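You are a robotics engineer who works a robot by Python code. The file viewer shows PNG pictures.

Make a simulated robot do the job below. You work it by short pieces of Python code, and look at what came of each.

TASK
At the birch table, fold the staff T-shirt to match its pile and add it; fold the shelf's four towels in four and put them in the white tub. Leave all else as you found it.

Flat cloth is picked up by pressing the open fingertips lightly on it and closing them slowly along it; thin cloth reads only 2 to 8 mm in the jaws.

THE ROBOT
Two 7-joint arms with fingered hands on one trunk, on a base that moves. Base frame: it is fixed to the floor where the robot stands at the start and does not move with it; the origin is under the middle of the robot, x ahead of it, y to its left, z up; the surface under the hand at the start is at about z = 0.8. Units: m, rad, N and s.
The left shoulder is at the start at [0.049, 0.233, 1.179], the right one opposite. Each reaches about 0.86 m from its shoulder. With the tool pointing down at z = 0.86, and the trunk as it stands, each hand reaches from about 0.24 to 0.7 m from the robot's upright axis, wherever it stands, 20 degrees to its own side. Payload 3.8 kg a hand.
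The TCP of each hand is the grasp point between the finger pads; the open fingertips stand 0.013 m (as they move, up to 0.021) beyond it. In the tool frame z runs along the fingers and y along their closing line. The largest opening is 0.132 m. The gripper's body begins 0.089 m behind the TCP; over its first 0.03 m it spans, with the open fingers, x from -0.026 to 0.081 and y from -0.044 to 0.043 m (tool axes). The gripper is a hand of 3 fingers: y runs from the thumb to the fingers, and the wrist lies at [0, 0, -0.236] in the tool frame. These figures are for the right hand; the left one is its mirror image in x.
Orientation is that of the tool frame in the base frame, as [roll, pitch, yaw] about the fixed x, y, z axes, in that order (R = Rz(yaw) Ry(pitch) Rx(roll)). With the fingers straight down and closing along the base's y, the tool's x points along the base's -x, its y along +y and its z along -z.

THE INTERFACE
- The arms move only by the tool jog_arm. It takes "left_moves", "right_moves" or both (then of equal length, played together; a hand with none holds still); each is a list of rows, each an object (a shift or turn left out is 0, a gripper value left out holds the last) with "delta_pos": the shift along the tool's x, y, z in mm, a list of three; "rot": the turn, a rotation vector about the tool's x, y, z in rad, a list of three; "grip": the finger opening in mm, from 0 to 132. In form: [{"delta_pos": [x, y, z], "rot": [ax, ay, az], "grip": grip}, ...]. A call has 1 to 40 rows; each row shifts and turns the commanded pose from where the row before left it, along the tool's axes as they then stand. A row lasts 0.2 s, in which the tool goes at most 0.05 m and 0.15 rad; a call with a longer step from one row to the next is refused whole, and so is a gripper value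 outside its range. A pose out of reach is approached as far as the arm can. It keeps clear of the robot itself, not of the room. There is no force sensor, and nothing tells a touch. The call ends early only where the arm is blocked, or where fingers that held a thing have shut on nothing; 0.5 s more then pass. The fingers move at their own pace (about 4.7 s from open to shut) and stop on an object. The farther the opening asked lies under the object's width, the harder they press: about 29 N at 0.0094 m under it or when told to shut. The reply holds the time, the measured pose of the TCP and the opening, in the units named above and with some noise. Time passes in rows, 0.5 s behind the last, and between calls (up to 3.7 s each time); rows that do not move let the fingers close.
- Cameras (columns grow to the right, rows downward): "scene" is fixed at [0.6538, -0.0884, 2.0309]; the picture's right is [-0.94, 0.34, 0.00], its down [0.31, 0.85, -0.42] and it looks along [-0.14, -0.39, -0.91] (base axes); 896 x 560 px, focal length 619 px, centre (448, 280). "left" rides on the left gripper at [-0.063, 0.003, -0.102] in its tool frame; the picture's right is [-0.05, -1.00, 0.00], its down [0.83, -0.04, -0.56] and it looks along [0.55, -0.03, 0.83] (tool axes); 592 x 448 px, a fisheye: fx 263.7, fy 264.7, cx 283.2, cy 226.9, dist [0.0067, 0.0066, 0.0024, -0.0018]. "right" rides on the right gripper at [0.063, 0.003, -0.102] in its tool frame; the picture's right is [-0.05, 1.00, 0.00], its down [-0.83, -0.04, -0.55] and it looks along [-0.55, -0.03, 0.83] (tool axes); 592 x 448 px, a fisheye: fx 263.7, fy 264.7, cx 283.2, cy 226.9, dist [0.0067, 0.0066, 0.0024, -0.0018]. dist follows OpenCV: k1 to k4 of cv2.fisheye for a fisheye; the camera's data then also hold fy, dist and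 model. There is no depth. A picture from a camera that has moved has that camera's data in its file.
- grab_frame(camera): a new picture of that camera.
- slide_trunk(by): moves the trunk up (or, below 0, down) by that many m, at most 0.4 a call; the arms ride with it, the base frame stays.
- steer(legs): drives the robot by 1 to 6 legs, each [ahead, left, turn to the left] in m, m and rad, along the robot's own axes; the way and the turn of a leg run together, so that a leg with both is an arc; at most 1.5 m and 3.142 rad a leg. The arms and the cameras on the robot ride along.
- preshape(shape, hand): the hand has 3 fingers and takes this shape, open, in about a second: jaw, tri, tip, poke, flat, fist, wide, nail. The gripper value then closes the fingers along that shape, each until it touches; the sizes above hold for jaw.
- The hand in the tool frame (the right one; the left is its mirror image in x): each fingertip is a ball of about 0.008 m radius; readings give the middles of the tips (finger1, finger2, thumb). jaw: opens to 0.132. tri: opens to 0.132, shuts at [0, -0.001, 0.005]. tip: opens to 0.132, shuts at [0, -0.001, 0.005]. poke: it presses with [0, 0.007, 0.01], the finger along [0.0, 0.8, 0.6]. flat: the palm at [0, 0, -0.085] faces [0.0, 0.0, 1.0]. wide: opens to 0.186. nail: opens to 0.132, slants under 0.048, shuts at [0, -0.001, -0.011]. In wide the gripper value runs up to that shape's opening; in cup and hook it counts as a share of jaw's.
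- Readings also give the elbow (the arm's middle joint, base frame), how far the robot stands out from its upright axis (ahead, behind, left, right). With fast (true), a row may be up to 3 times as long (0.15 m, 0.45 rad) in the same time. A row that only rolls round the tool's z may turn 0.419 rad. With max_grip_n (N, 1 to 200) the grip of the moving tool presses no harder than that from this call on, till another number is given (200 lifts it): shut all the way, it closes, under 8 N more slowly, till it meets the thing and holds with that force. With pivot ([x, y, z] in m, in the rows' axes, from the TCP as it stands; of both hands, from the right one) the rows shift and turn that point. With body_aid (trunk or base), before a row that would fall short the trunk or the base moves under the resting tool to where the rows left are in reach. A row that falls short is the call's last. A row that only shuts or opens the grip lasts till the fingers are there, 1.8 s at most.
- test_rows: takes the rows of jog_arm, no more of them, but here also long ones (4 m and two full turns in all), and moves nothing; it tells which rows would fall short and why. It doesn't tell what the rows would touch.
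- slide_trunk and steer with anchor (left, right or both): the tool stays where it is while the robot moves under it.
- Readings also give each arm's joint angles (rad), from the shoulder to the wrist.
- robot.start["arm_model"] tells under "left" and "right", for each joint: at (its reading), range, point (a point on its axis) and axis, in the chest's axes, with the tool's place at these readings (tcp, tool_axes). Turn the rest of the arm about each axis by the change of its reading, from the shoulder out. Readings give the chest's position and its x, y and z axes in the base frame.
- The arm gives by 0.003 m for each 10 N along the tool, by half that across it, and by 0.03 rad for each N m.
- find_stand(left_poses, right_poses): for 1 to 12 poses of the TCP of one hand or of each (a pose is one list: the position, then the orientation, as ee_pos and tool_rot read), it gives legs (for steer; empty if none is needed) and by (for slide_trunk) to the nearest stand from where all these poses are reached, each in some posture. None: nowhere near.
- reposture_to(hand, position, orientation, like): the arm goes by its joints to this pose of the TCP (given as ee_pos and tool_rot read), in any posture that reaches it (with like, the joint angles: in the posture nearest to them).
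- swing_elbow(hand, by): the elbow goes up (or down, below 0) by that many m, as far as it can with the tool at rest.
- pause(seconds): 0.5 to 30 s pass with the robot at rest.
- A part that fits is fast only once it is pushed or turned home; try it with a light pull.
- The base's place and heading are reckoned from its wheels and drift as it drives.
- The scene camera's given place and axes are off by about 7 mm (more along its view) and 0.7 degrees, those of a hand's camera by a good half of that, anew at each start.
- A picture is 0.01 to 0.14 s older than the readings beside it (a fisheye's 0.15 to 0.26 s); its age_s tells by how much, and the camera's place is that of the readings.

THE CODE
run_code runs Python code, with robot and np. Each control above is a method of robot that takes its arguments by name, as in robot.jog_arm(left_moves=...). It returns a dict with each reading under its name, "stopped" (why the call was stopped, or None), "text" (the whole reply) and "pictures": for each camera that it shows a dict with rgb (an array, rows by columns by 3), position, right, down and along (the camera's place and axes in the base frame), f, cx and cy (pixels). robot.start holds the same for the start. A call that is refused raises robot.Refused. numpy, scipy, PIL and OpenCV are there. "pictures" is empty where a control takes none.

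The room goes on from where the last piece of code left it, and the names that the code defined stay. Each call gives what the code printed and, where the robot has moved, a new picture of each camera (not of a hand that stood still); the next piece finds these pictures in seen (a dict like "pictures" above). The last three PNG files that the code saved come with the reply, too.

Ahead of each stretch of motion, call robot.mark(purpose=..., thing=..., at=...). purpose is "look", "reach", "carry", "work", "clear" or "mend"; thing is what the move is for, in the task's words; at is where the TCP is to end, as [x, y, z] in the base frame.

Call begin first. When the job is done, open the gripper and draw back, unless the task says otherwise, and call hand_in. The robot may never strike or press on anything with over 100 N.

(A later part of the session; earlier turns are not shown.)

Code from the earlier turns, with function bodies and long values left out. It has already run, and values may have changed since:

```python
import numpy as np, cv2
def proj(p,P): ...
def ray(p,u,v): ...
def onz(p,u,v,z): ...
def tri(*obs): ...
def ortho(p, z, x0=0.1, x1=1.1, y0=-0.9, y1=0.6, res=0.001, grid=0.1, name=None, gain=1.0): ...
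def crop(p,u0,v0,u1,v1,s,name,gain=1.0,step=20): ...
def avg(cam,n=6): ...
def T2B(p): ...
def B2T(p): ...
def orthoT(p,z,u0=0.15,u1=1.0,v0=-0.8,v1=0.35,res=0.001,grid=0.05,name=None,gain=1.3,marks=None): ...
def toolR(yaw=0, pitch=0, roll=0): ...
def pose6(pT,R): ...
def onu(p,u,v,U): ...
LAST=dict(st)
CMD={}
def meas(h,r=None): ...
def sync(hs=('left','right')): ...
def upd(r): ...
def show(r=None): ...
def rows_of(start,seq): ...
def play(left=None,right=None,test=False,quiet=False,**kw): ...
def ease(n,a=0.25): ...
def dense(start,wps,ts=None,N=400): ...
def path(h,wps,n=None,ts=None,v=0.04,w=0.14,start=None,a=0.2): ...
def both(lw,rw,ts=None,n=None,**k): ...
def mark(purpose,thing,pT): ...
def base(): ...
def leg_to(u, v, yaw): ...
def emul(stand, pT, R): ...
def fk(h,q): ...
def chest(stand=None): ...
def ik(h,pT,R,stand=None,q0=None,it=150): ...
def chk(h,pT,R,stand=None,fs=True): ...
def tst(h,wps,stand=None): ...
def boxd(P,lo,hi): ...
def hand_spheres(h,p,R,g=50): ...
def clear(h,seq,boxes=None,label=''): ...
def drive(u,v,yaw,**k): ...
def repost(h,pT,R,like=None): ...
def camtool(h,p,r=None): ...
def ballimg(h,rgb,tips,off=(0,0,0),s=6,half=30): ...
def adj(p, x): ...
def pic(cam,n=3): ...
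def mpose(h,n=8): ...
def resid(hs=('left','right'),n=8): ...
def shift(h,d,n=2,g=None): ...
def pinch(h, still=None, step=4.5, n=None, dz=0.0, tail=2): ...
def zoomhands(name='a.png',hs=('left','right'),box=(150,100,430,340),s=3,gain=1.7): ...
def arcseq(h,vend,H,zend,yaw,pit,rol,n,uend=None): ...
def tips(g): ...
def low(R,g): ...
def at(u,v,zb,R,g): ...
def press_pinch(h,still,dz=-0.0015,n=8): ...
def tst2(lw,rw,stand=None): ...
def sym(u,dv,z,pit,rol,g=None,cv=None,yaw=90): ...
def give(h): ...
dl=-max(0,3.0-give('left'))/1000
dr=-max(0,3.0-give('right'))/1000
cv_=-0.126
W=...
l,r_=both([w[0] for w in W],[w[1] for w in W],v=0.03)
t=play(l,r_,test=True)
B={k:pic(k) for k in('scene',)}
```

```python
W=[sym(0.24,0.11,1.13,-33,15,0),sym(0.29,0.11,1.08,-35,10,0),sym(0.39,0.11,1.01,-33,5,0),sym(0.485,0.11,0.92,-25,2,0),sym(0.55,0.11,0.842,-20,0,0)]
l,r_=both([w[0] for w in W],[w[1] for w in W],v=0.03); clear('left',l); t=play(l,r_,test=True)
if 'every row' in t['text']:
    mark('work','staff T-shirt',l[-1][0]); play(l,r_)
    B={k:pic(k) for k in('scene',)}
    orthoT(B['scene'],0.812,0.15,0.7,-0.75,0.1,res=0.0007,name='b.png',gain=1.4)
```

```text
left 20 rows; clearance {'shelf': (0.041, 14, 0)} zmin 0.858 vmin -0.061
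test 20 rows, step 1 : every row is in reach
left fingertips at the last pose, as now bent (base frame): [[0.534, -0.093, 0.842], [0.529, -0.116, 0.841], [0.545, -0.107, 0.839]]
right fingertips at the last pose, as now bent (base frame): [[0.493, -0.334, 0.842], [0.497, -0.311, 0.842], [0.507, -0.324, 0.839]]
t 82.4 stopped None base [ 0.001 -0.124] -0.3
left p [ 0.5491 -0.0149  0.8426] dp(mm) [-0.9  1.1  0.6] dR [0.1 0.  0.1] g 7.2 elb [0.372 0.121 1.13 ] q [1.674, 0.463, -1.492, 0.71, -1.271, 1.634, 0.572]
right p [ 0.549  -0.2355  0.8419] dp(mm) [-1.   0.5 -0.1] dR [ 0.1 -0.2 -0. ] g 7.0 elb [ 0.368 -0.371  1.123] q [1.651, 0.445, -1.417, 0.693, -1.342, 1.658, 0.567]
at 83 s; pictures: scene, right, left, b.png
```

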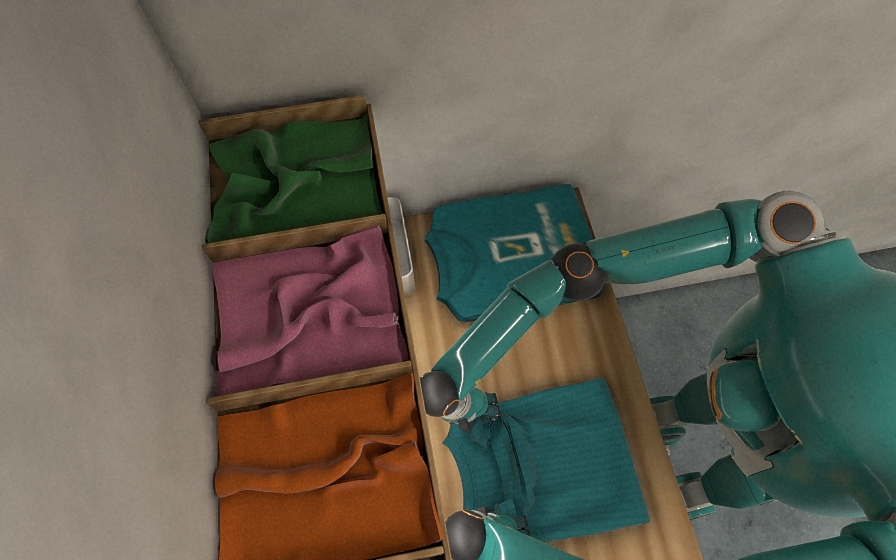

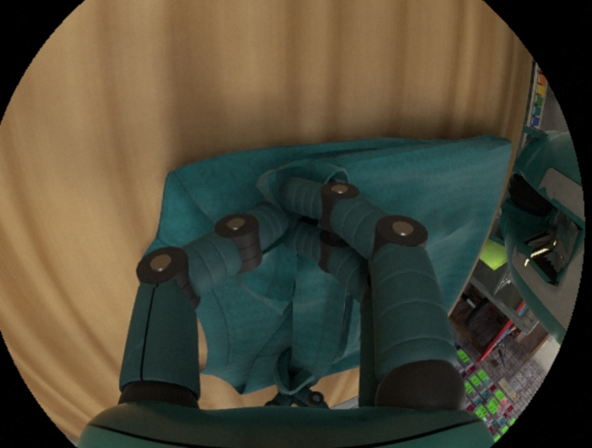

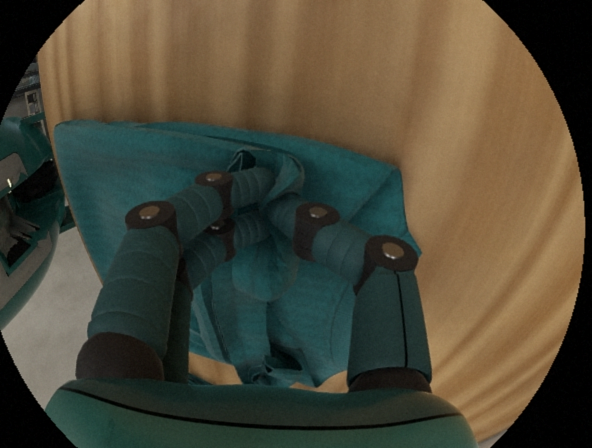

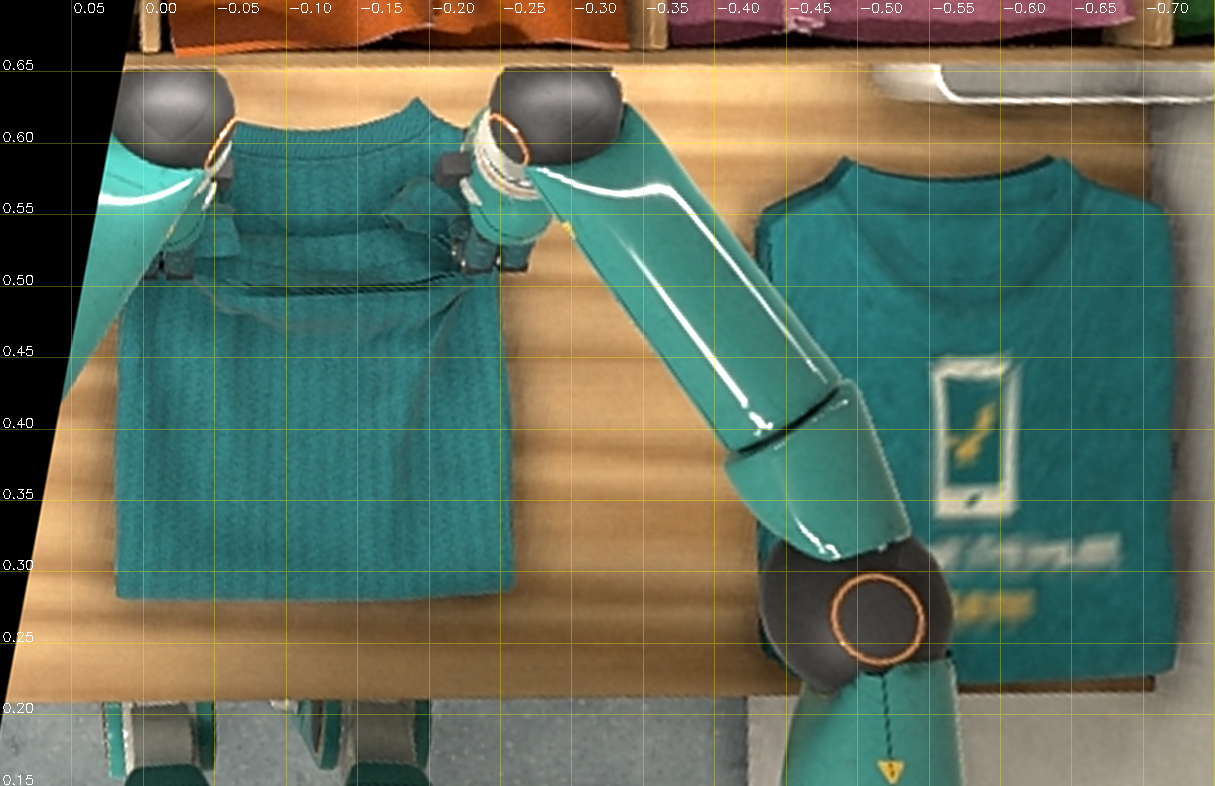

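```python
def symat(u,dv,zb,pit,rol,g):
    a,b=sym(u,dv,0,pit,rol,g)
    return at(a[0][0],a[0][1],zb,a[1],g),at(b[0][0],b[0][1],zb,b[1],g)
mark('clear','staff T-shirt',[0.53,cv_+0.09,0.845])
ls=[];rs=[]
for i in range(1,6):
    a,b=sym(0.549,0.11,0.840+0.001*i,-20,0,5*i+6); ls.append((np.array(a[0]),a[1],a[2])); rs.append((np.array(b[0]),b[1],b[2]))
W=[symat(0.535,0.1,0.84,-8,0,42),symat(0.518,0.088,0.826,4,0,42)]
ls+=path('left',[w[0] for w in W],n=7,start=ls[-1]); rs+=path('right',[w[1] for w in W],n=7,start=rs[-1])
play(ls,rs)
zoomhands(box=(80,80,500,420),s=2)
B={k:pic(k) for k in('scene',)}
orthoT(B['scene'],0.815,0.25,0.68,-0.35,0.1,res=0.0005,name='b.png',gain=1.5)
```

```text
t 86.7 stopped None base [ 0.001 -0.124] -0.3
left p [ 0.5177 -0.037   0.8416] dp(mm) [-0.3  1.   0.9] dR [ 0.1  0.  -0.1] g 42.7 elb [0.36  0.208 1.171] q [1.721, 0.764, -1.587, 1.559, -1.602, 1.22, 1.175]
right p [ 0.5178 -0.2142  0.8403] dp(mm) [-0.2 -0.2 -0.4] dR [-0.2  0.  -0.2] g 41.8 elb [ 0.355 -0.463  1.153] q [1.658, 0.749, -1.491, 1.545, -1.66, 1.288, 1.166]
at 87 s; pictures: scene, right, left, a.png, b.png
```

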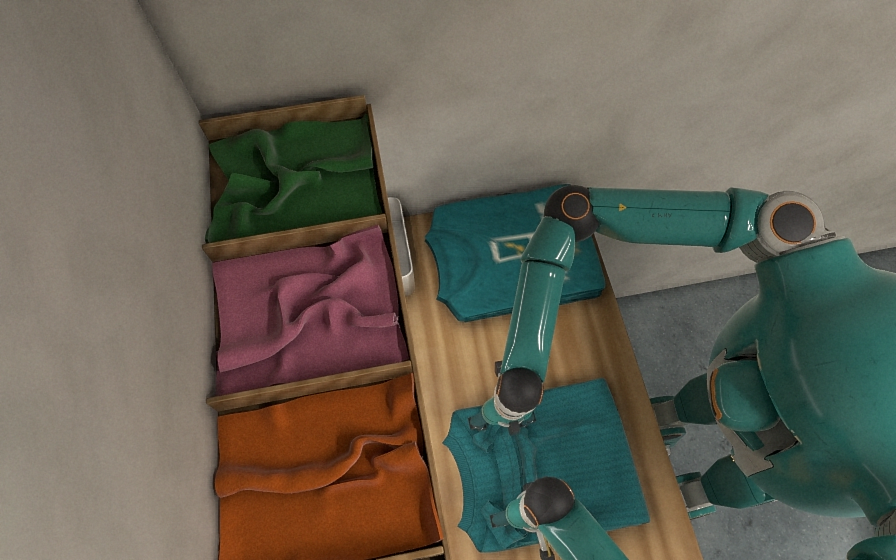

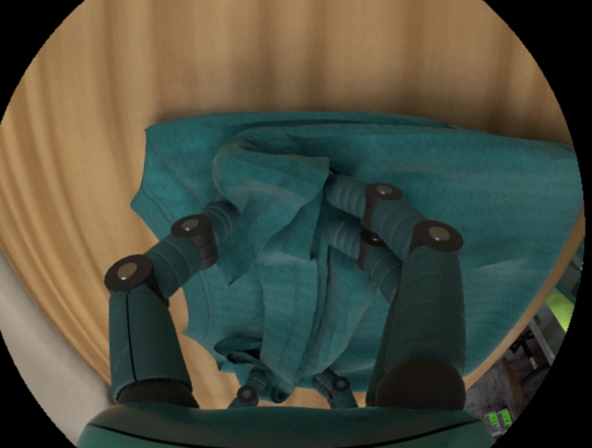

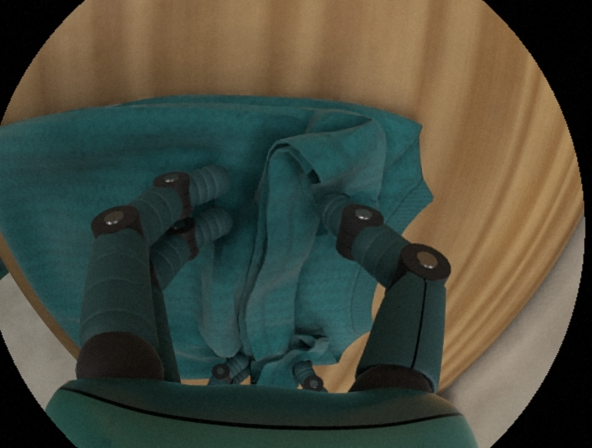

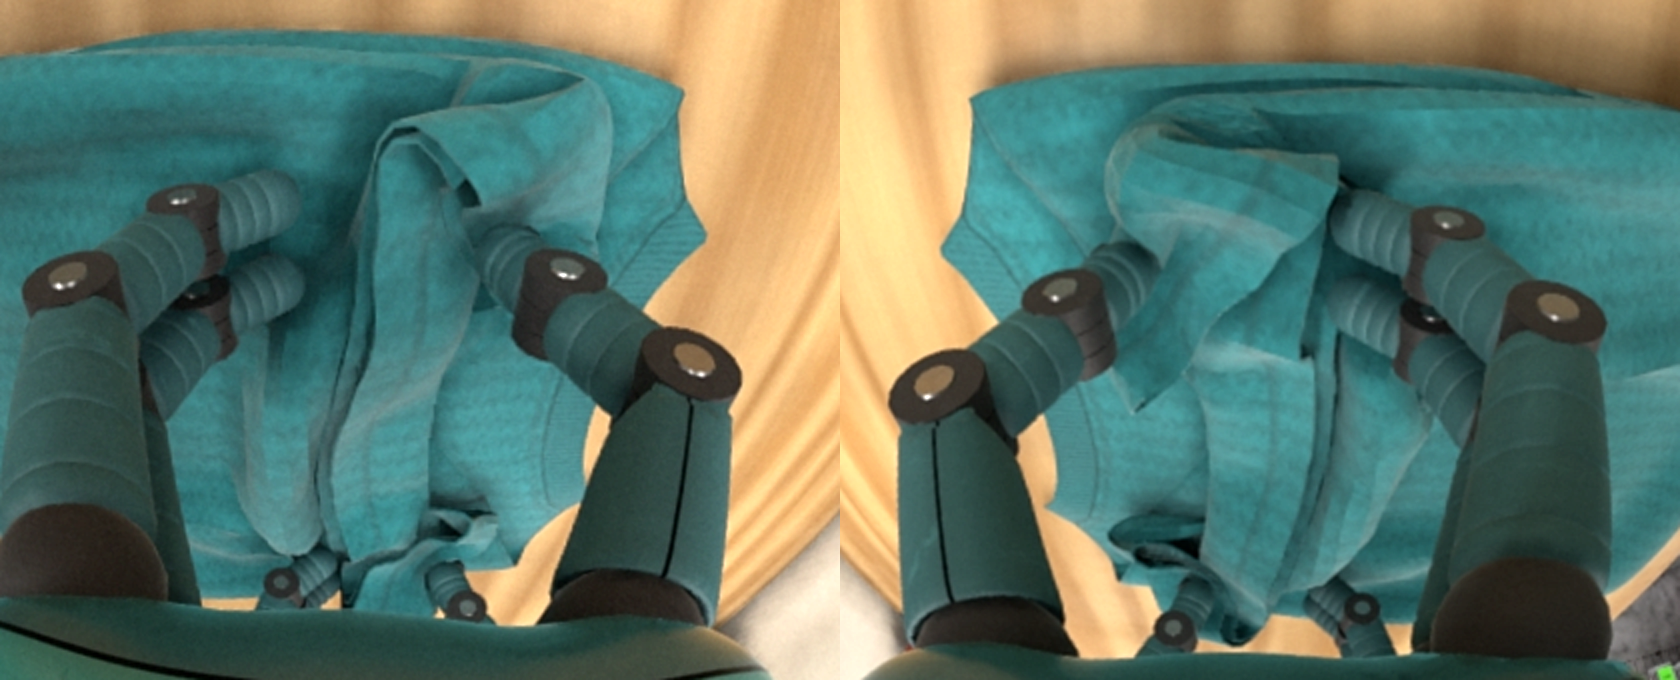

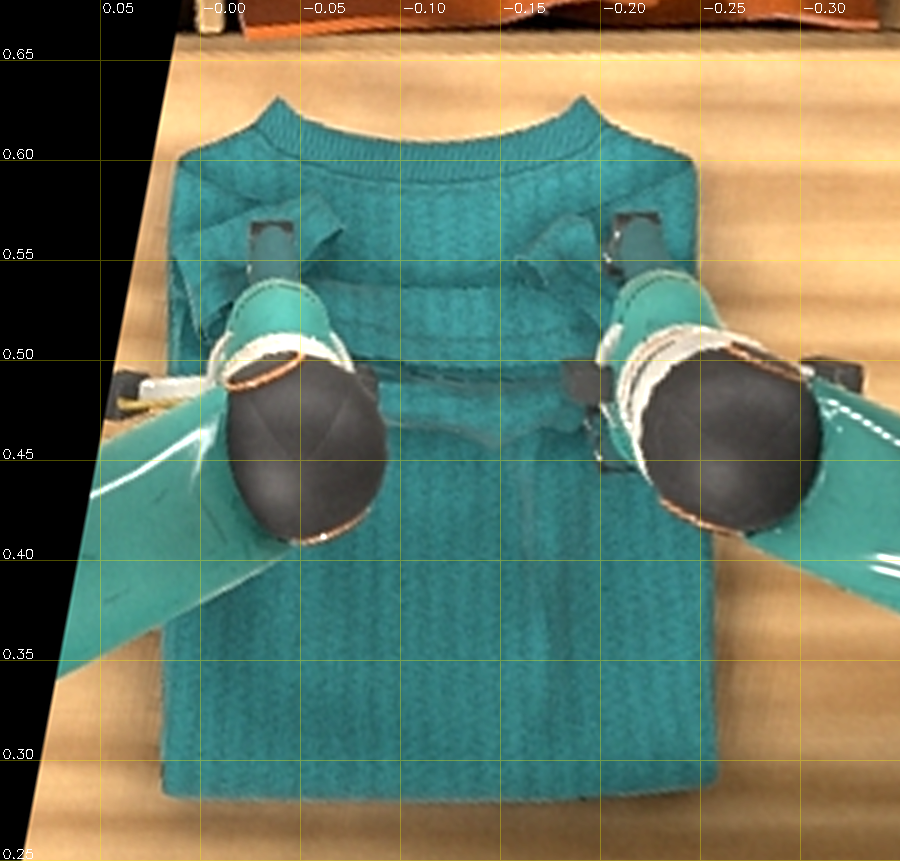

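```python
mark('work','staff T-shirt',[0.65,cv_+0.1,0.835])
W=[symat(0.53,0.092,0.819,8,0,42),symat(0.58,0.10,0.817,14,0,42),symat(0.64,0.104,0.815,20,0,36),symat(0.66,0.106,0.835,22,0,36),symat(0.63,0.12,0.89,22,0,45)]
l,r_=both([w[0] for w in W],[w[1] for w in W],v=0.016); clear('left',l); t=play(l,r_,test=True)
if 'every row' in t['text']:
    play(l,r_)
    zoomhands(box=(80,30,560,420),s=2)
    B={k:pic(k) for k in('scene',)}
    orthoT(B['scene'],0.815,0.25,0.68,-0.35,0.1,res=0.0005,name='b.png',gain=1.5)
```

```text
left 19 rows; clearance {'shelf': (0.072, 15, 0)} zmin 0.852 vmin -0.082
test 19 rows, step 1 : every row is in reach
left fingertips at the last pose, as now bent (base frame): [[0.597, -0.093, 0.898], [0.593, -0.117, 0.898], [0.649, -0.114, 0.921]]
right fingertips at the last pose, as now bent (base frame): [[0.554, -0.355, 0.898], [0.558, -0.331, 0.898], [0.609, -0.352, 0.921]]
t 91.2 stopped None base [ 0.001 -0.124] -0.3
left p [ 0.6297 -0.0044  0.914 ] dp(mm) [-0.3  1.6  0.1] dR [-0.2  0.  -0. ] g 42.8 elb [0.354 0.22  1.202] q [1.808, 0.829, -1.573, 1.447, -1.763, 1.124, 1.098]
right p [ 0.6299 -0.2464  0.9141] dp(mm) [-0.1 -0.4  0.2] dR [-0.  -0.1 -0.1] g 43.9 elb [ 0.353 -0.472  1.186] q [1.751, 0.813, -1.475, 1.435, -1.817, 1.183, 1.077]
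at 91 s; pictures: scene, right, left, a.png, b.png
```

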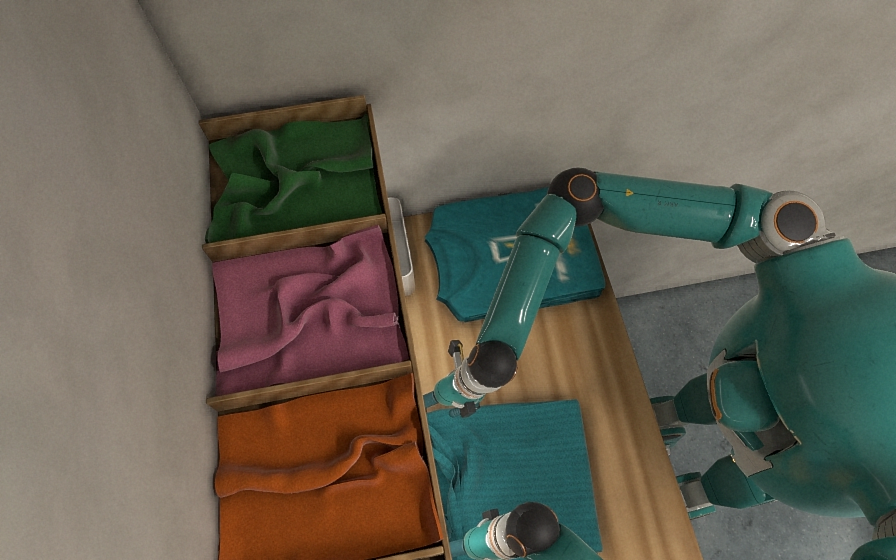

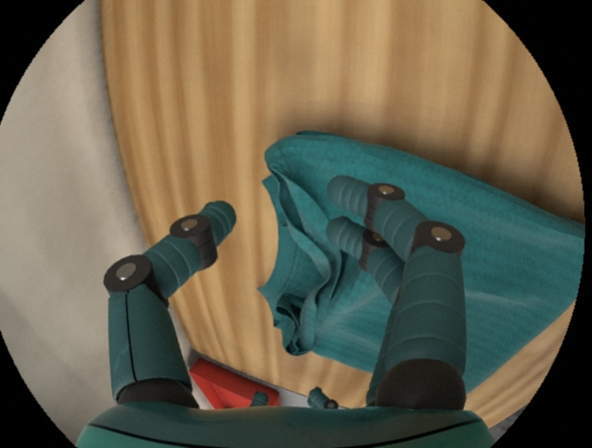

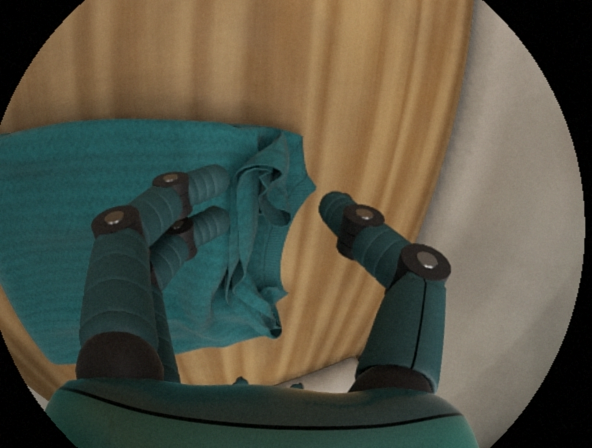

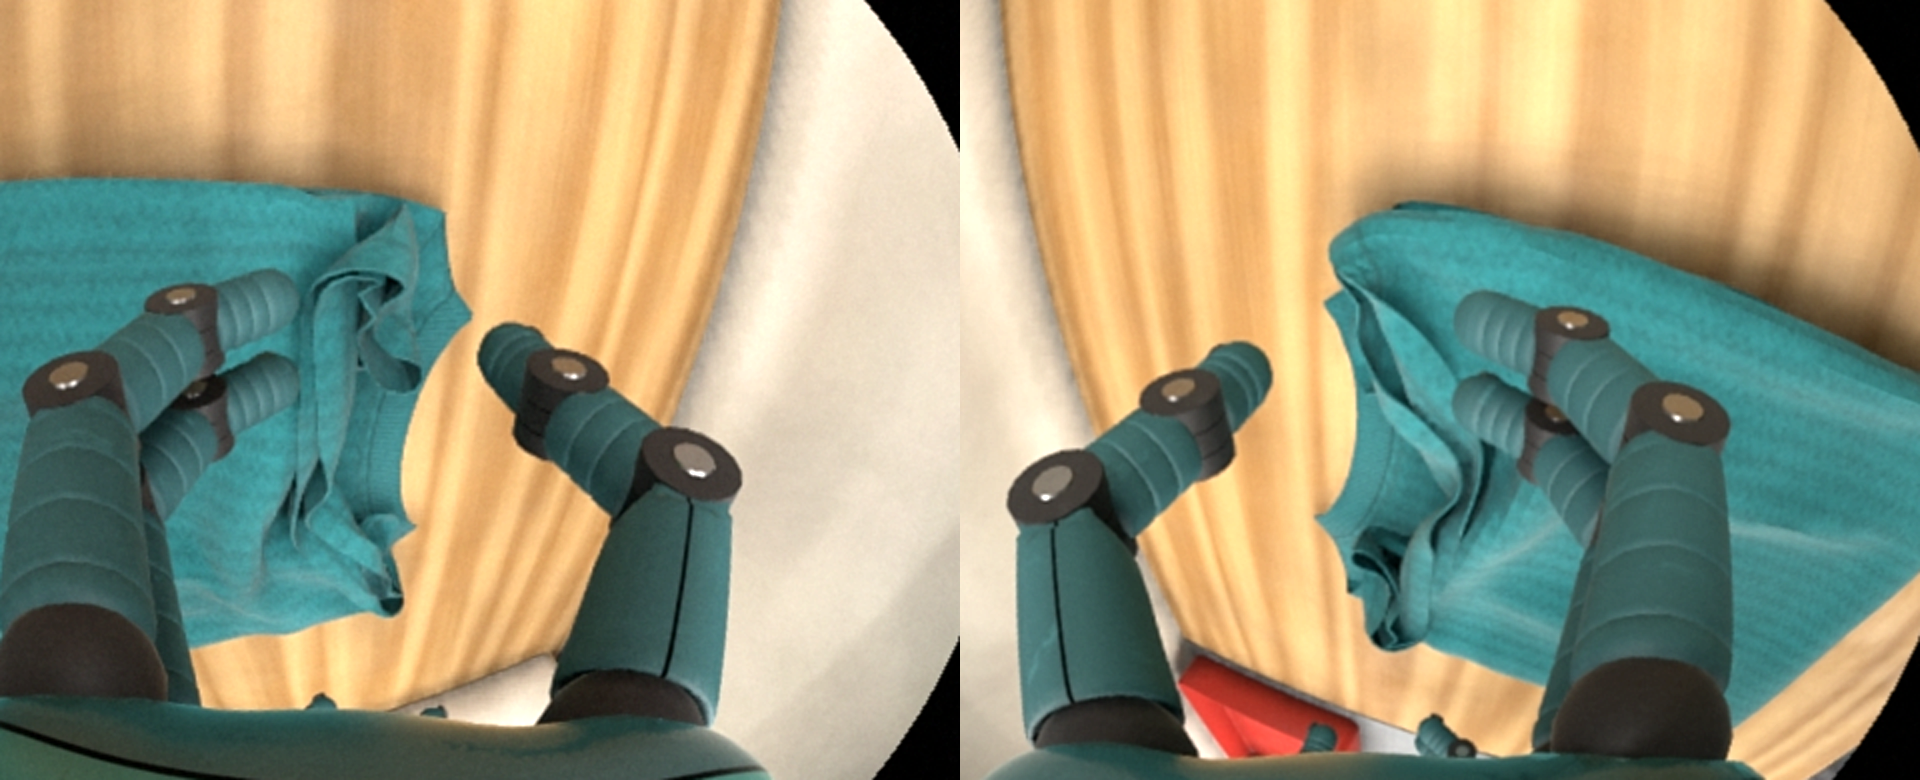

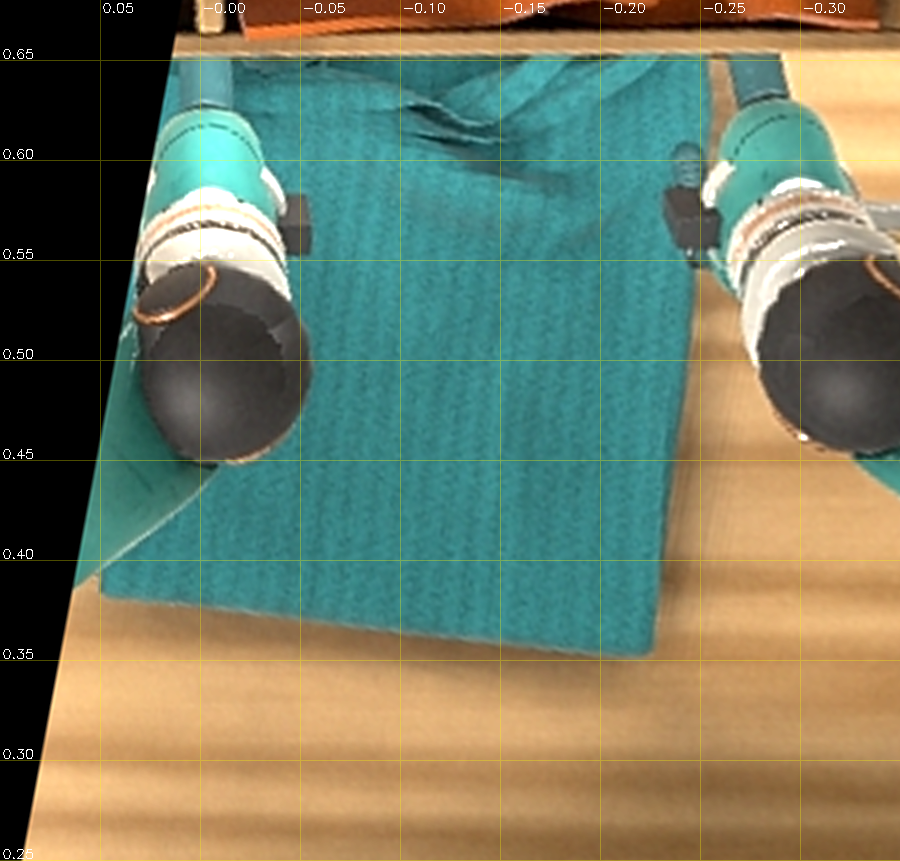

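```python
B={k:pic(k,4) for k in('left','right','scene')}
orthoT(B['left'],0.815,0.33,0.8,-0.33,0.13,res=0.0005,name='a.png',gain=1.7)
orthoT(B['right'],0.815,0.33,0.8,-0.33,0.13,res=0.0005,name='b.png',gain=1.7)
```

```text
at 91 s; pictures: a.png, b.png
```

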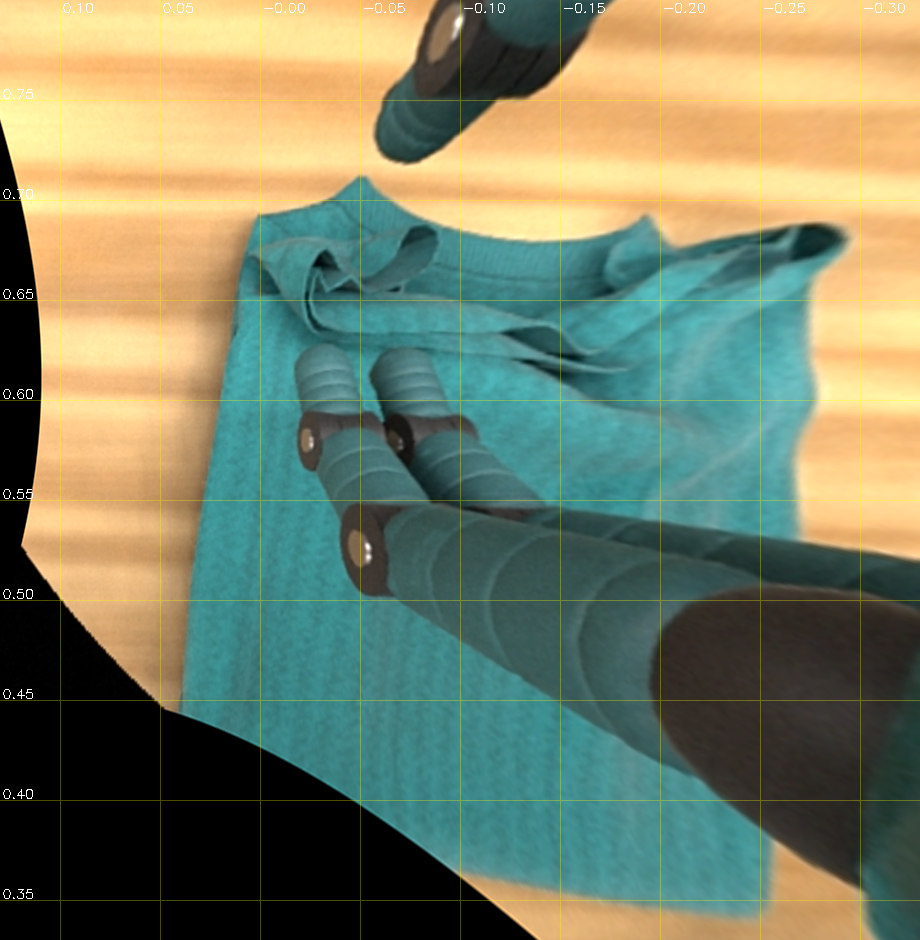

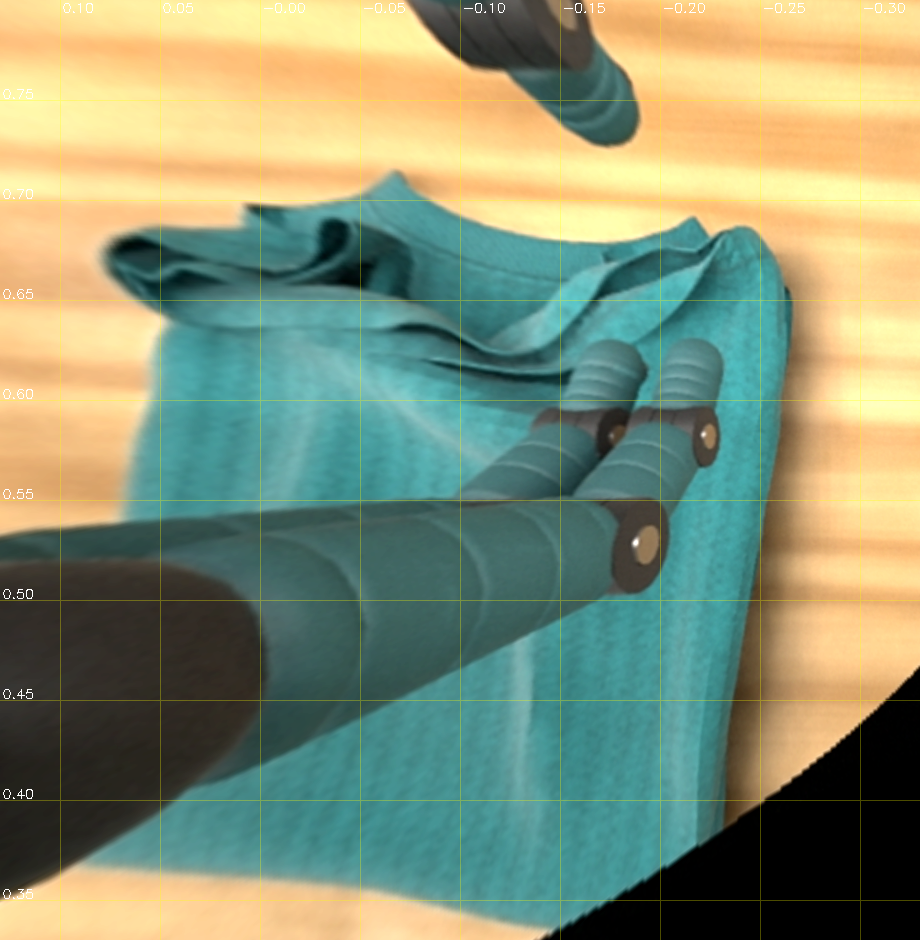

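```python
def pinpose(u,v,zb,g,dh=0.005,yaw=90):
    # the two fingers' middle at (u,v), their undersides at zb; the thumb dh higher
    t=tips(g); span=t[0,1]-t[2,1]
    pit=np.degrees(np.arcsin((dh-0.0007)/span)); R=toolR(yaw,pit,0)
    f=R@np.array([0,t[0,1],t[0,2]])
    return (np.array([u,v,zb+0.008])-f,R,g)
mark('work','staff T-shirt',[0.59,-0.035,0.82])
l=path('left',[pinpose(0.578,-0.03,0.85,10),pinpose(0.575,-0.033,0.82,10),pinpose(0.575,-0.033,0.807,10)],n=11)
r_=path('right',[pinpose(0.565,-0.205,0.85,10),pinpose(0.558,-0.2,0.82,10),pinpose(0.558,-0.2,0.807,10)],n=11)
l=[(a,b,10) for a,b,_ in l]; r_=[(a,b,10) for a,b,_ in r_]
t=play(l,r_,test=True)
if 'every row' in t['text']: play(l,r_)
```

```text
test 11 rows, step 1 : every row is in reach
left fingertips at the last pose, as now bent (base frame): [[0.547, -0.112, 0.811], [0.543, -0.136, 0.812], [0.604, -0.134, 0.823]]
right fingertips at the last pose, as now bent (base frame): [[0.499, -0.299, 0.811], [0.503, -0.275, 0.811], [0.56, -0.297, 0.822]]
t 93.9 stopped None base [ 0.001 -0.124] -0.3
left p [ 0.5865 -0.0319  0.8234] dp(mm) [-0.9  1.1  1.6] dR [ 0.2 -0.2  0.1] g 10.3 elb [0.367 0.185 1.151] q [1.689, 0.674, -1.583, 1.302, -1.658, 1.155, 1.035]
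right p [ 0.5695 -0.2003  0.8232] dp(mm) [-0.9 -0.3  1.4] dR [ 0.2 -0.3 -0.1] g 9.7 elb [ 0.363 -0.435  1.137] q [1.646, 0.649, -1.497, 1.356, -1.74, 1.215, 1.1]
at 94 s; pictures: scene, right, left
```

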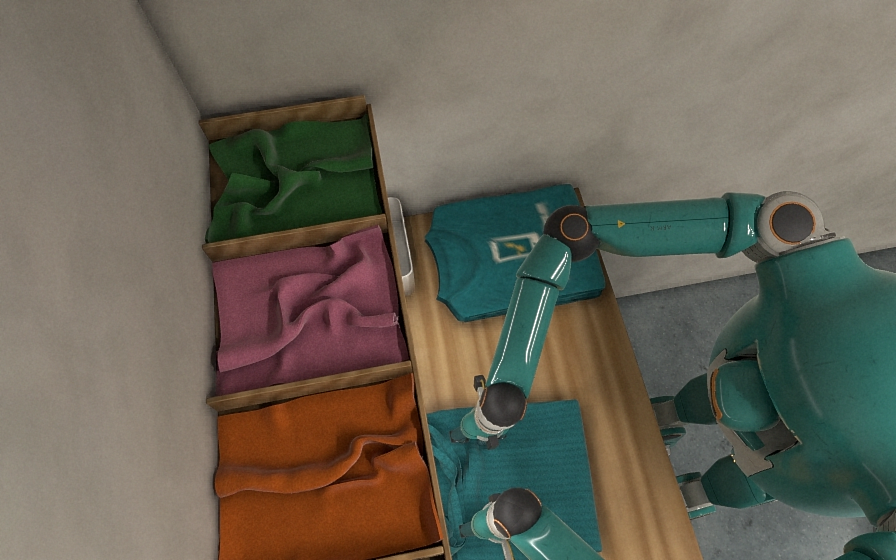

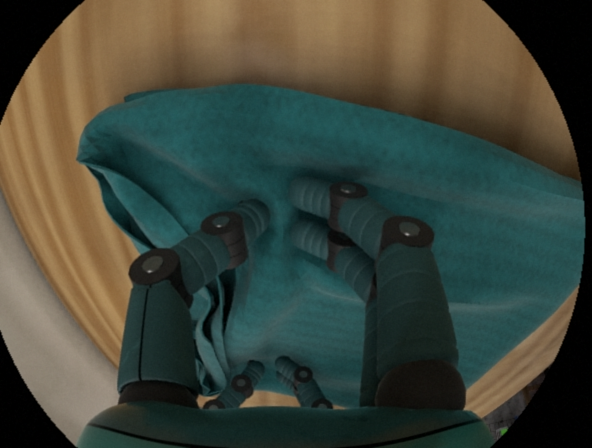

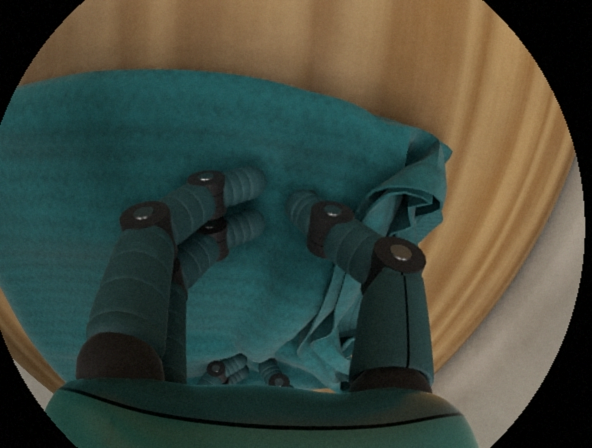

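```python
mark('work','staff T-shirt',[0.58,-0.04,0.82])
l=path('left',[pinpose(0.51,-0.04,0.8065,10)],n=9); r_=path('right',[pinpose(0.51,-0.208,0.8065,10)],n=9)
for g in np.arange(15,131,5.5):
    dh=np.interp(g,[10,70,130],[0.005,0.005,0.003])
    l.append(pinpose(0.51,-0.04,0.8065,g,dh)); r_.append(pinpose(0.51,-0.208,0.8065,g,dh))
l+=[l[-1]]; r_+=[r_[-1]]
t=play(l,r_,test=True)
if 'every row' in t['text']:
    play(l,r_)
    B={k:pic(k) for k in('scene',)}
    orthoT(B['scene'],0.815,0.25,0.68,-0.35,0.1,res=0.0005,name='b.png',gain=1.5)
```

```text
test 32 rows, step 1 : every row is in reach
left fingertips at the last pose, as now bent (base frame): [[0.559, -0.121, 0.816], [0.555, -0.145, 0.816], [0.583, -0.137, 0.817]]
right fingertips at the last pose, as now bent (base frame): [[0.527, -0.312, 0.814], [0.531, -0.288, 0.814], [0.555, -0.304, 0.816]]
t 101.0 stopped None base [ 0.001 -0.124] -0.3
left p [ 0.5828 -0.0387  0.8214] dp(mm) [-0.7  1.3  1.1] dR [-0.   0.2  0.2] g 132.0 elb [0.37  0.156 1.141] q [1.677, 0.578, -1.546, 1.084, -1.494, 1.271, 0.857]
right p [ 0.5824 -0.208   0.821 ] dp(mm) [-1.  -0.   0.7] dR [-0.1  0.4 -0.1] g 131.8 elb [ 0.367 -0.404  1.127] q [1.637, 0.546, -1.452, 1.052, -1.569, 1.328, 0.846]
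at 102 s; pictures: scene, right, left, b.png
```

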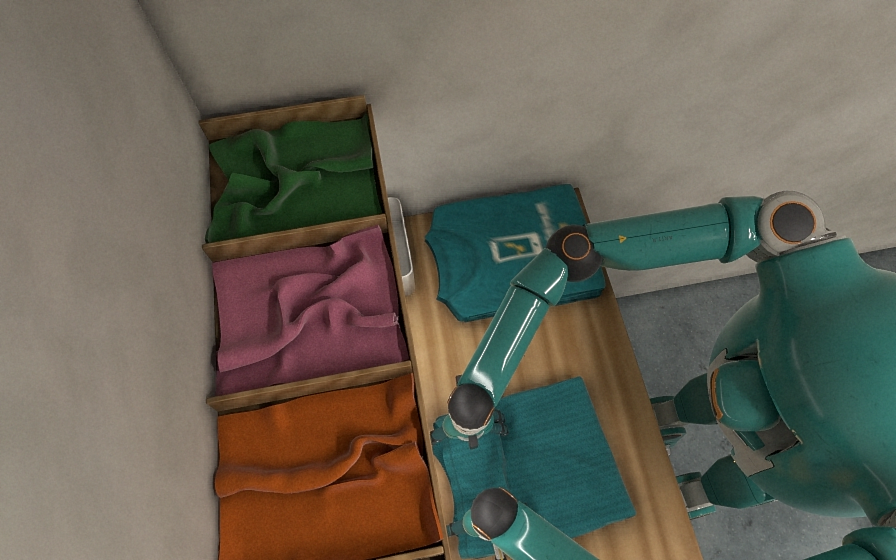

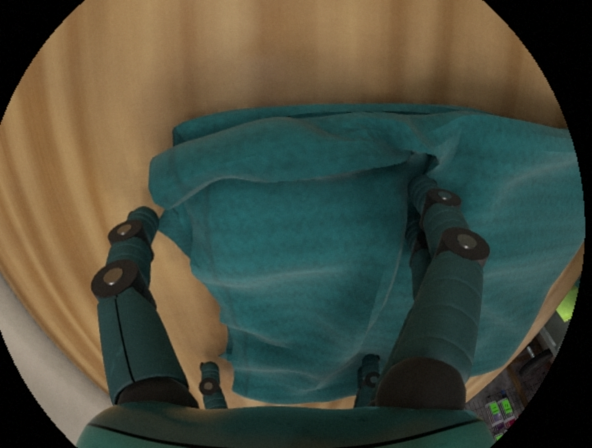

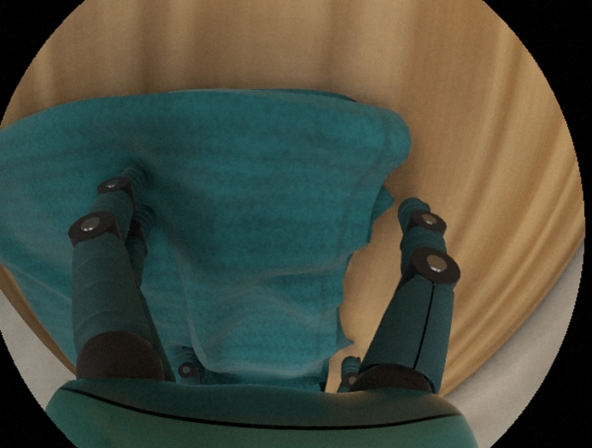

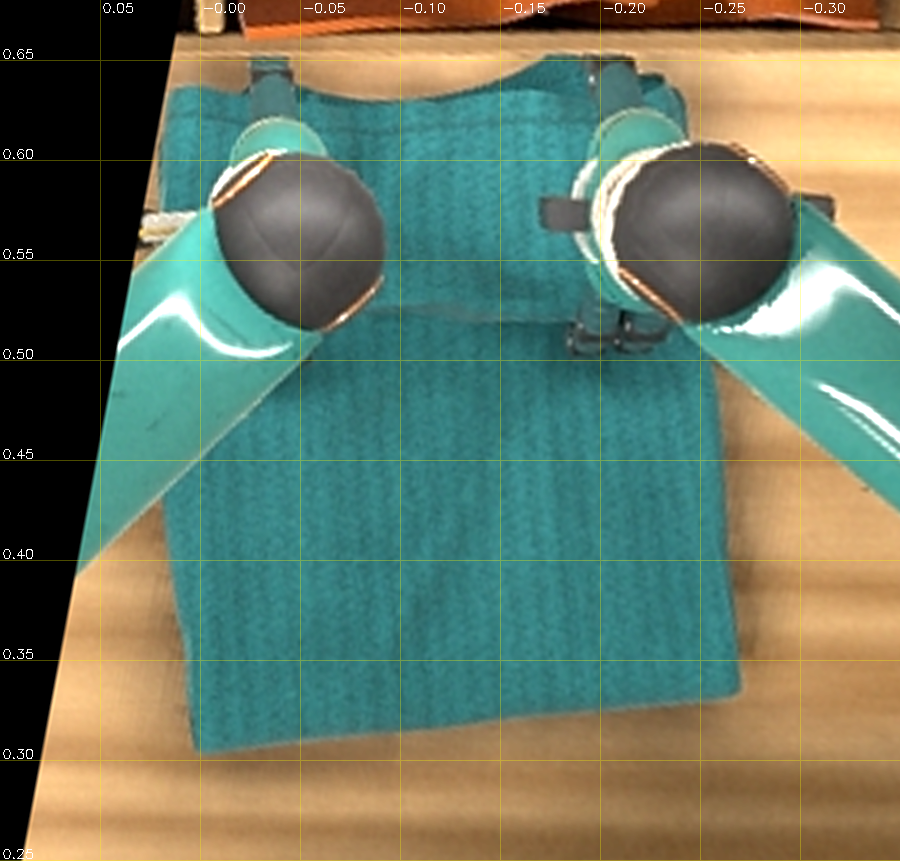

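```python
mark('reach','staff T-shirt',[0.485,-0.125,0.87])
l=path('left',[([0.58,-0.035,0.86],toolR(90,2),132),([0.50,0.12,0.92],toolR(90,0),100)],n=12)
r_=path('right',[([0.575,-0.205,0.86],toolR(90,2),132),([0.485,-0.14,0.89],toolR(90,0),132)],n=12)
play(l,r_)
B={k:pic(k,4) for k in('left','right','scene')}
orthoT(B['scene'],0.815,0.25,0.68,-0.35,0.1,res=0.0005,name='a.png',gain=1.5)
orthoT(B['left'],0.815,0.25,0.72,-0.35,0.1,res=0.0005,name='b.png',gain=1.7)
```

```text
t 104.7 stopped None base [ 0.001 -0.124] -0.3
left p [0.4998 0.1209 0.9196] dp(mm) [-0.2  0.9 -0.4] dR [ 0.1 -0.2  0.2] g 98.1 elb [0.289 0.324 1.219] q [1.733, 1.21, -1.518, 1.726, -1.435, 1.344, 0.876]
right p [ 0.4844 -0.1401  0.8888] dp(mm) [-0.6 -0.1 -1.2] dR [-0.3 -0.2 -0. ] g 130.5 elb [ 0.369 -0.411  1.174] q [1.765, 0.611, -1.445, 1.522, -1.541, 1.403, 1.272]
at 105 s; pictures: scene, right, left, a.png, b.png
```

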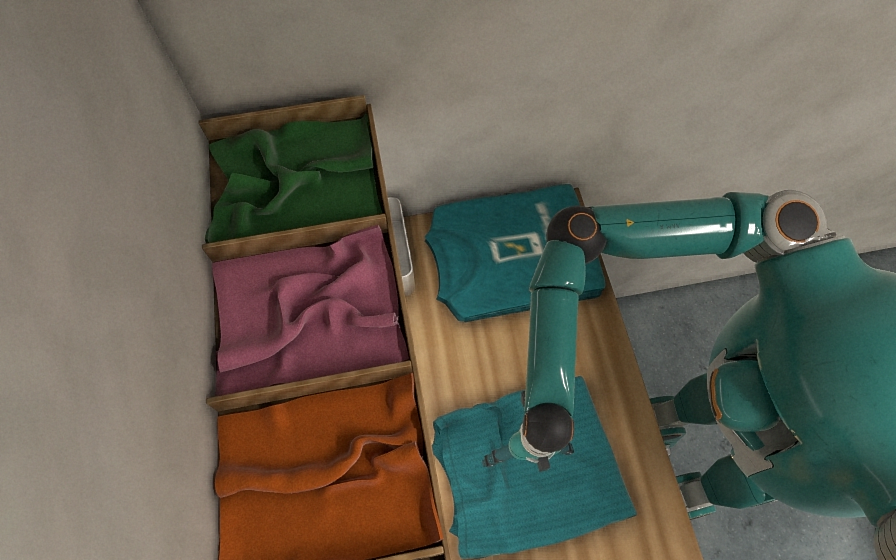

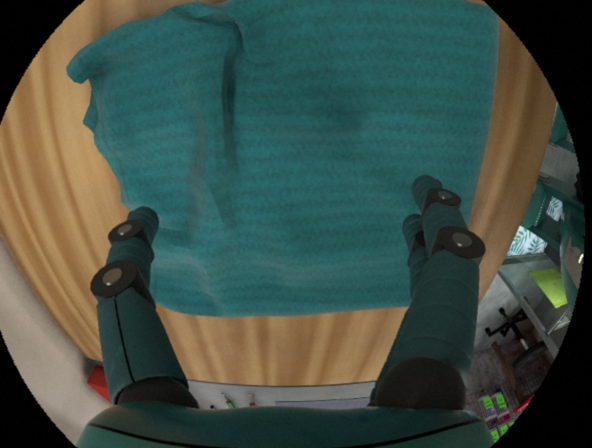

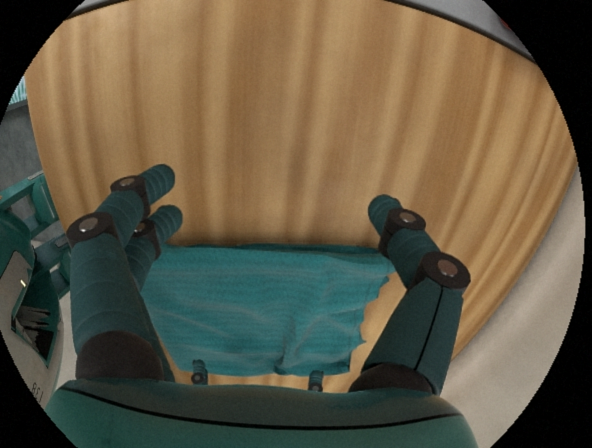

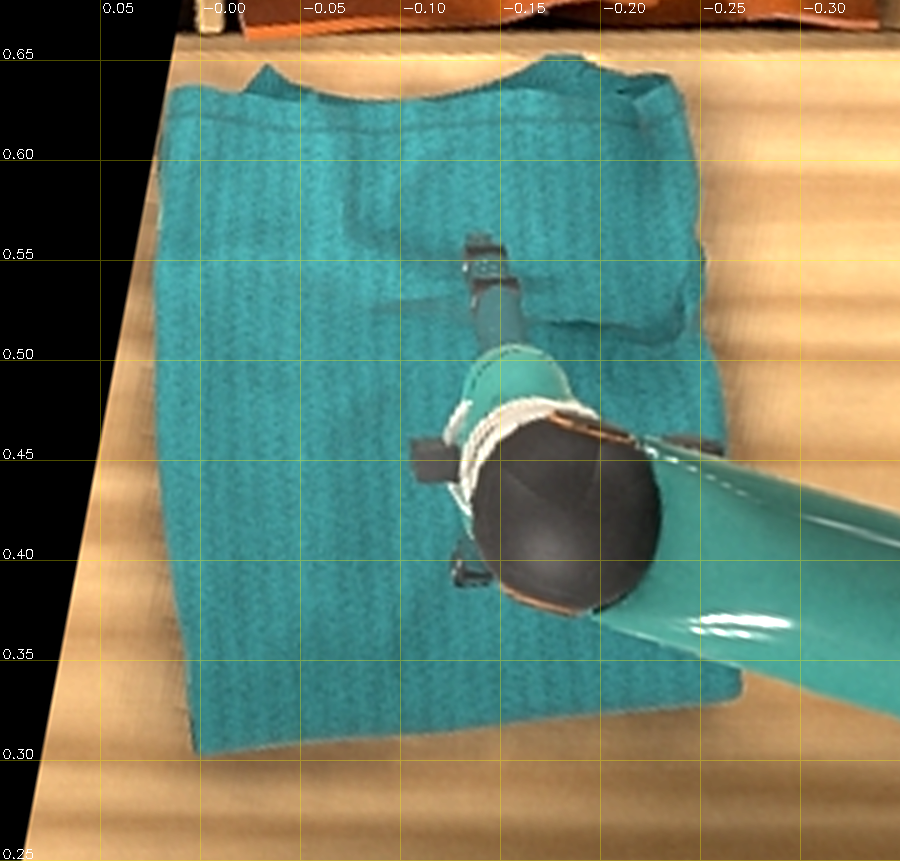

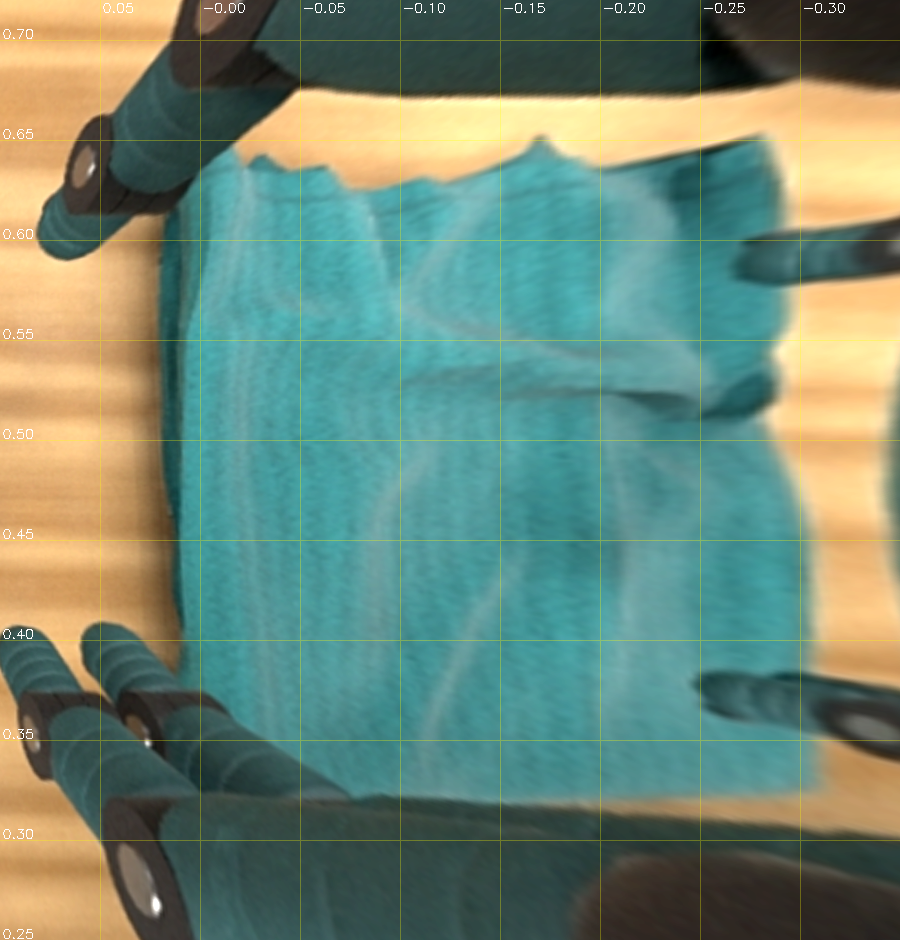

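```python
mark('work','staff T-shirt',[0.48,-0.12,0.82])
r_=path('right',[([0.478,-0.121,0.84],toolR(94),132),([0.478,-0.121,0.8195],toolR(94),132)],n=8)
play(right=r_)
r_=path('right',[([0.478,-0.121,0.8195],toolR(139),132)],n=10)
play(right=r_)
```

```text
t 106.6 stopped None base [ 0.001 -0.124] -0.3
left p [0.4999 0.1206 0.92  ] dp(mm) [-0.1  0.6  0. ] dR [ 0.1 -0.2  0.2] g 99.0 elb [0.289 0.324 1.219] q [1.733, 1.208, -1.518, 1.724, -1.435, 1.346, 0.876]
right p [ 0.4784 -0.1211  0.8209] dp(mm) [ 0.4 -0.1  1.4] dR [ 0.1 -0.1 -0.2] g 130.5 elb [ 0.369 -0.389  1.134] q [1.674, 0.51, -1.501, 1.443, -1.63, 1.312, 1.22]
t 109.3 stopped None base [ 0.001 -0.124] -0.3
left p [0.4997 0.1207 0.9198] dp(mm) [-0.3  0.7 -0.2] dR [ 0.1 -0.2  0.2] g 99.0 elb [0.289 0.324 1.219] q [1.733, 1.208, -1.518, 1.724, -1.435, 1.346, 0.876]
right p [ 0.4778 -0.1206  0.8201] dp(mm) [-0.2  0.4  0.6] dR [-0.2  0.3 -0.5] g 131.3 elb [ 0.37  -0.386  1.135] q [1.681, 0.503, -1.51, 1.431, -1.616, 1.312, 0.435]
at 110 s; pictures: scene, right
```

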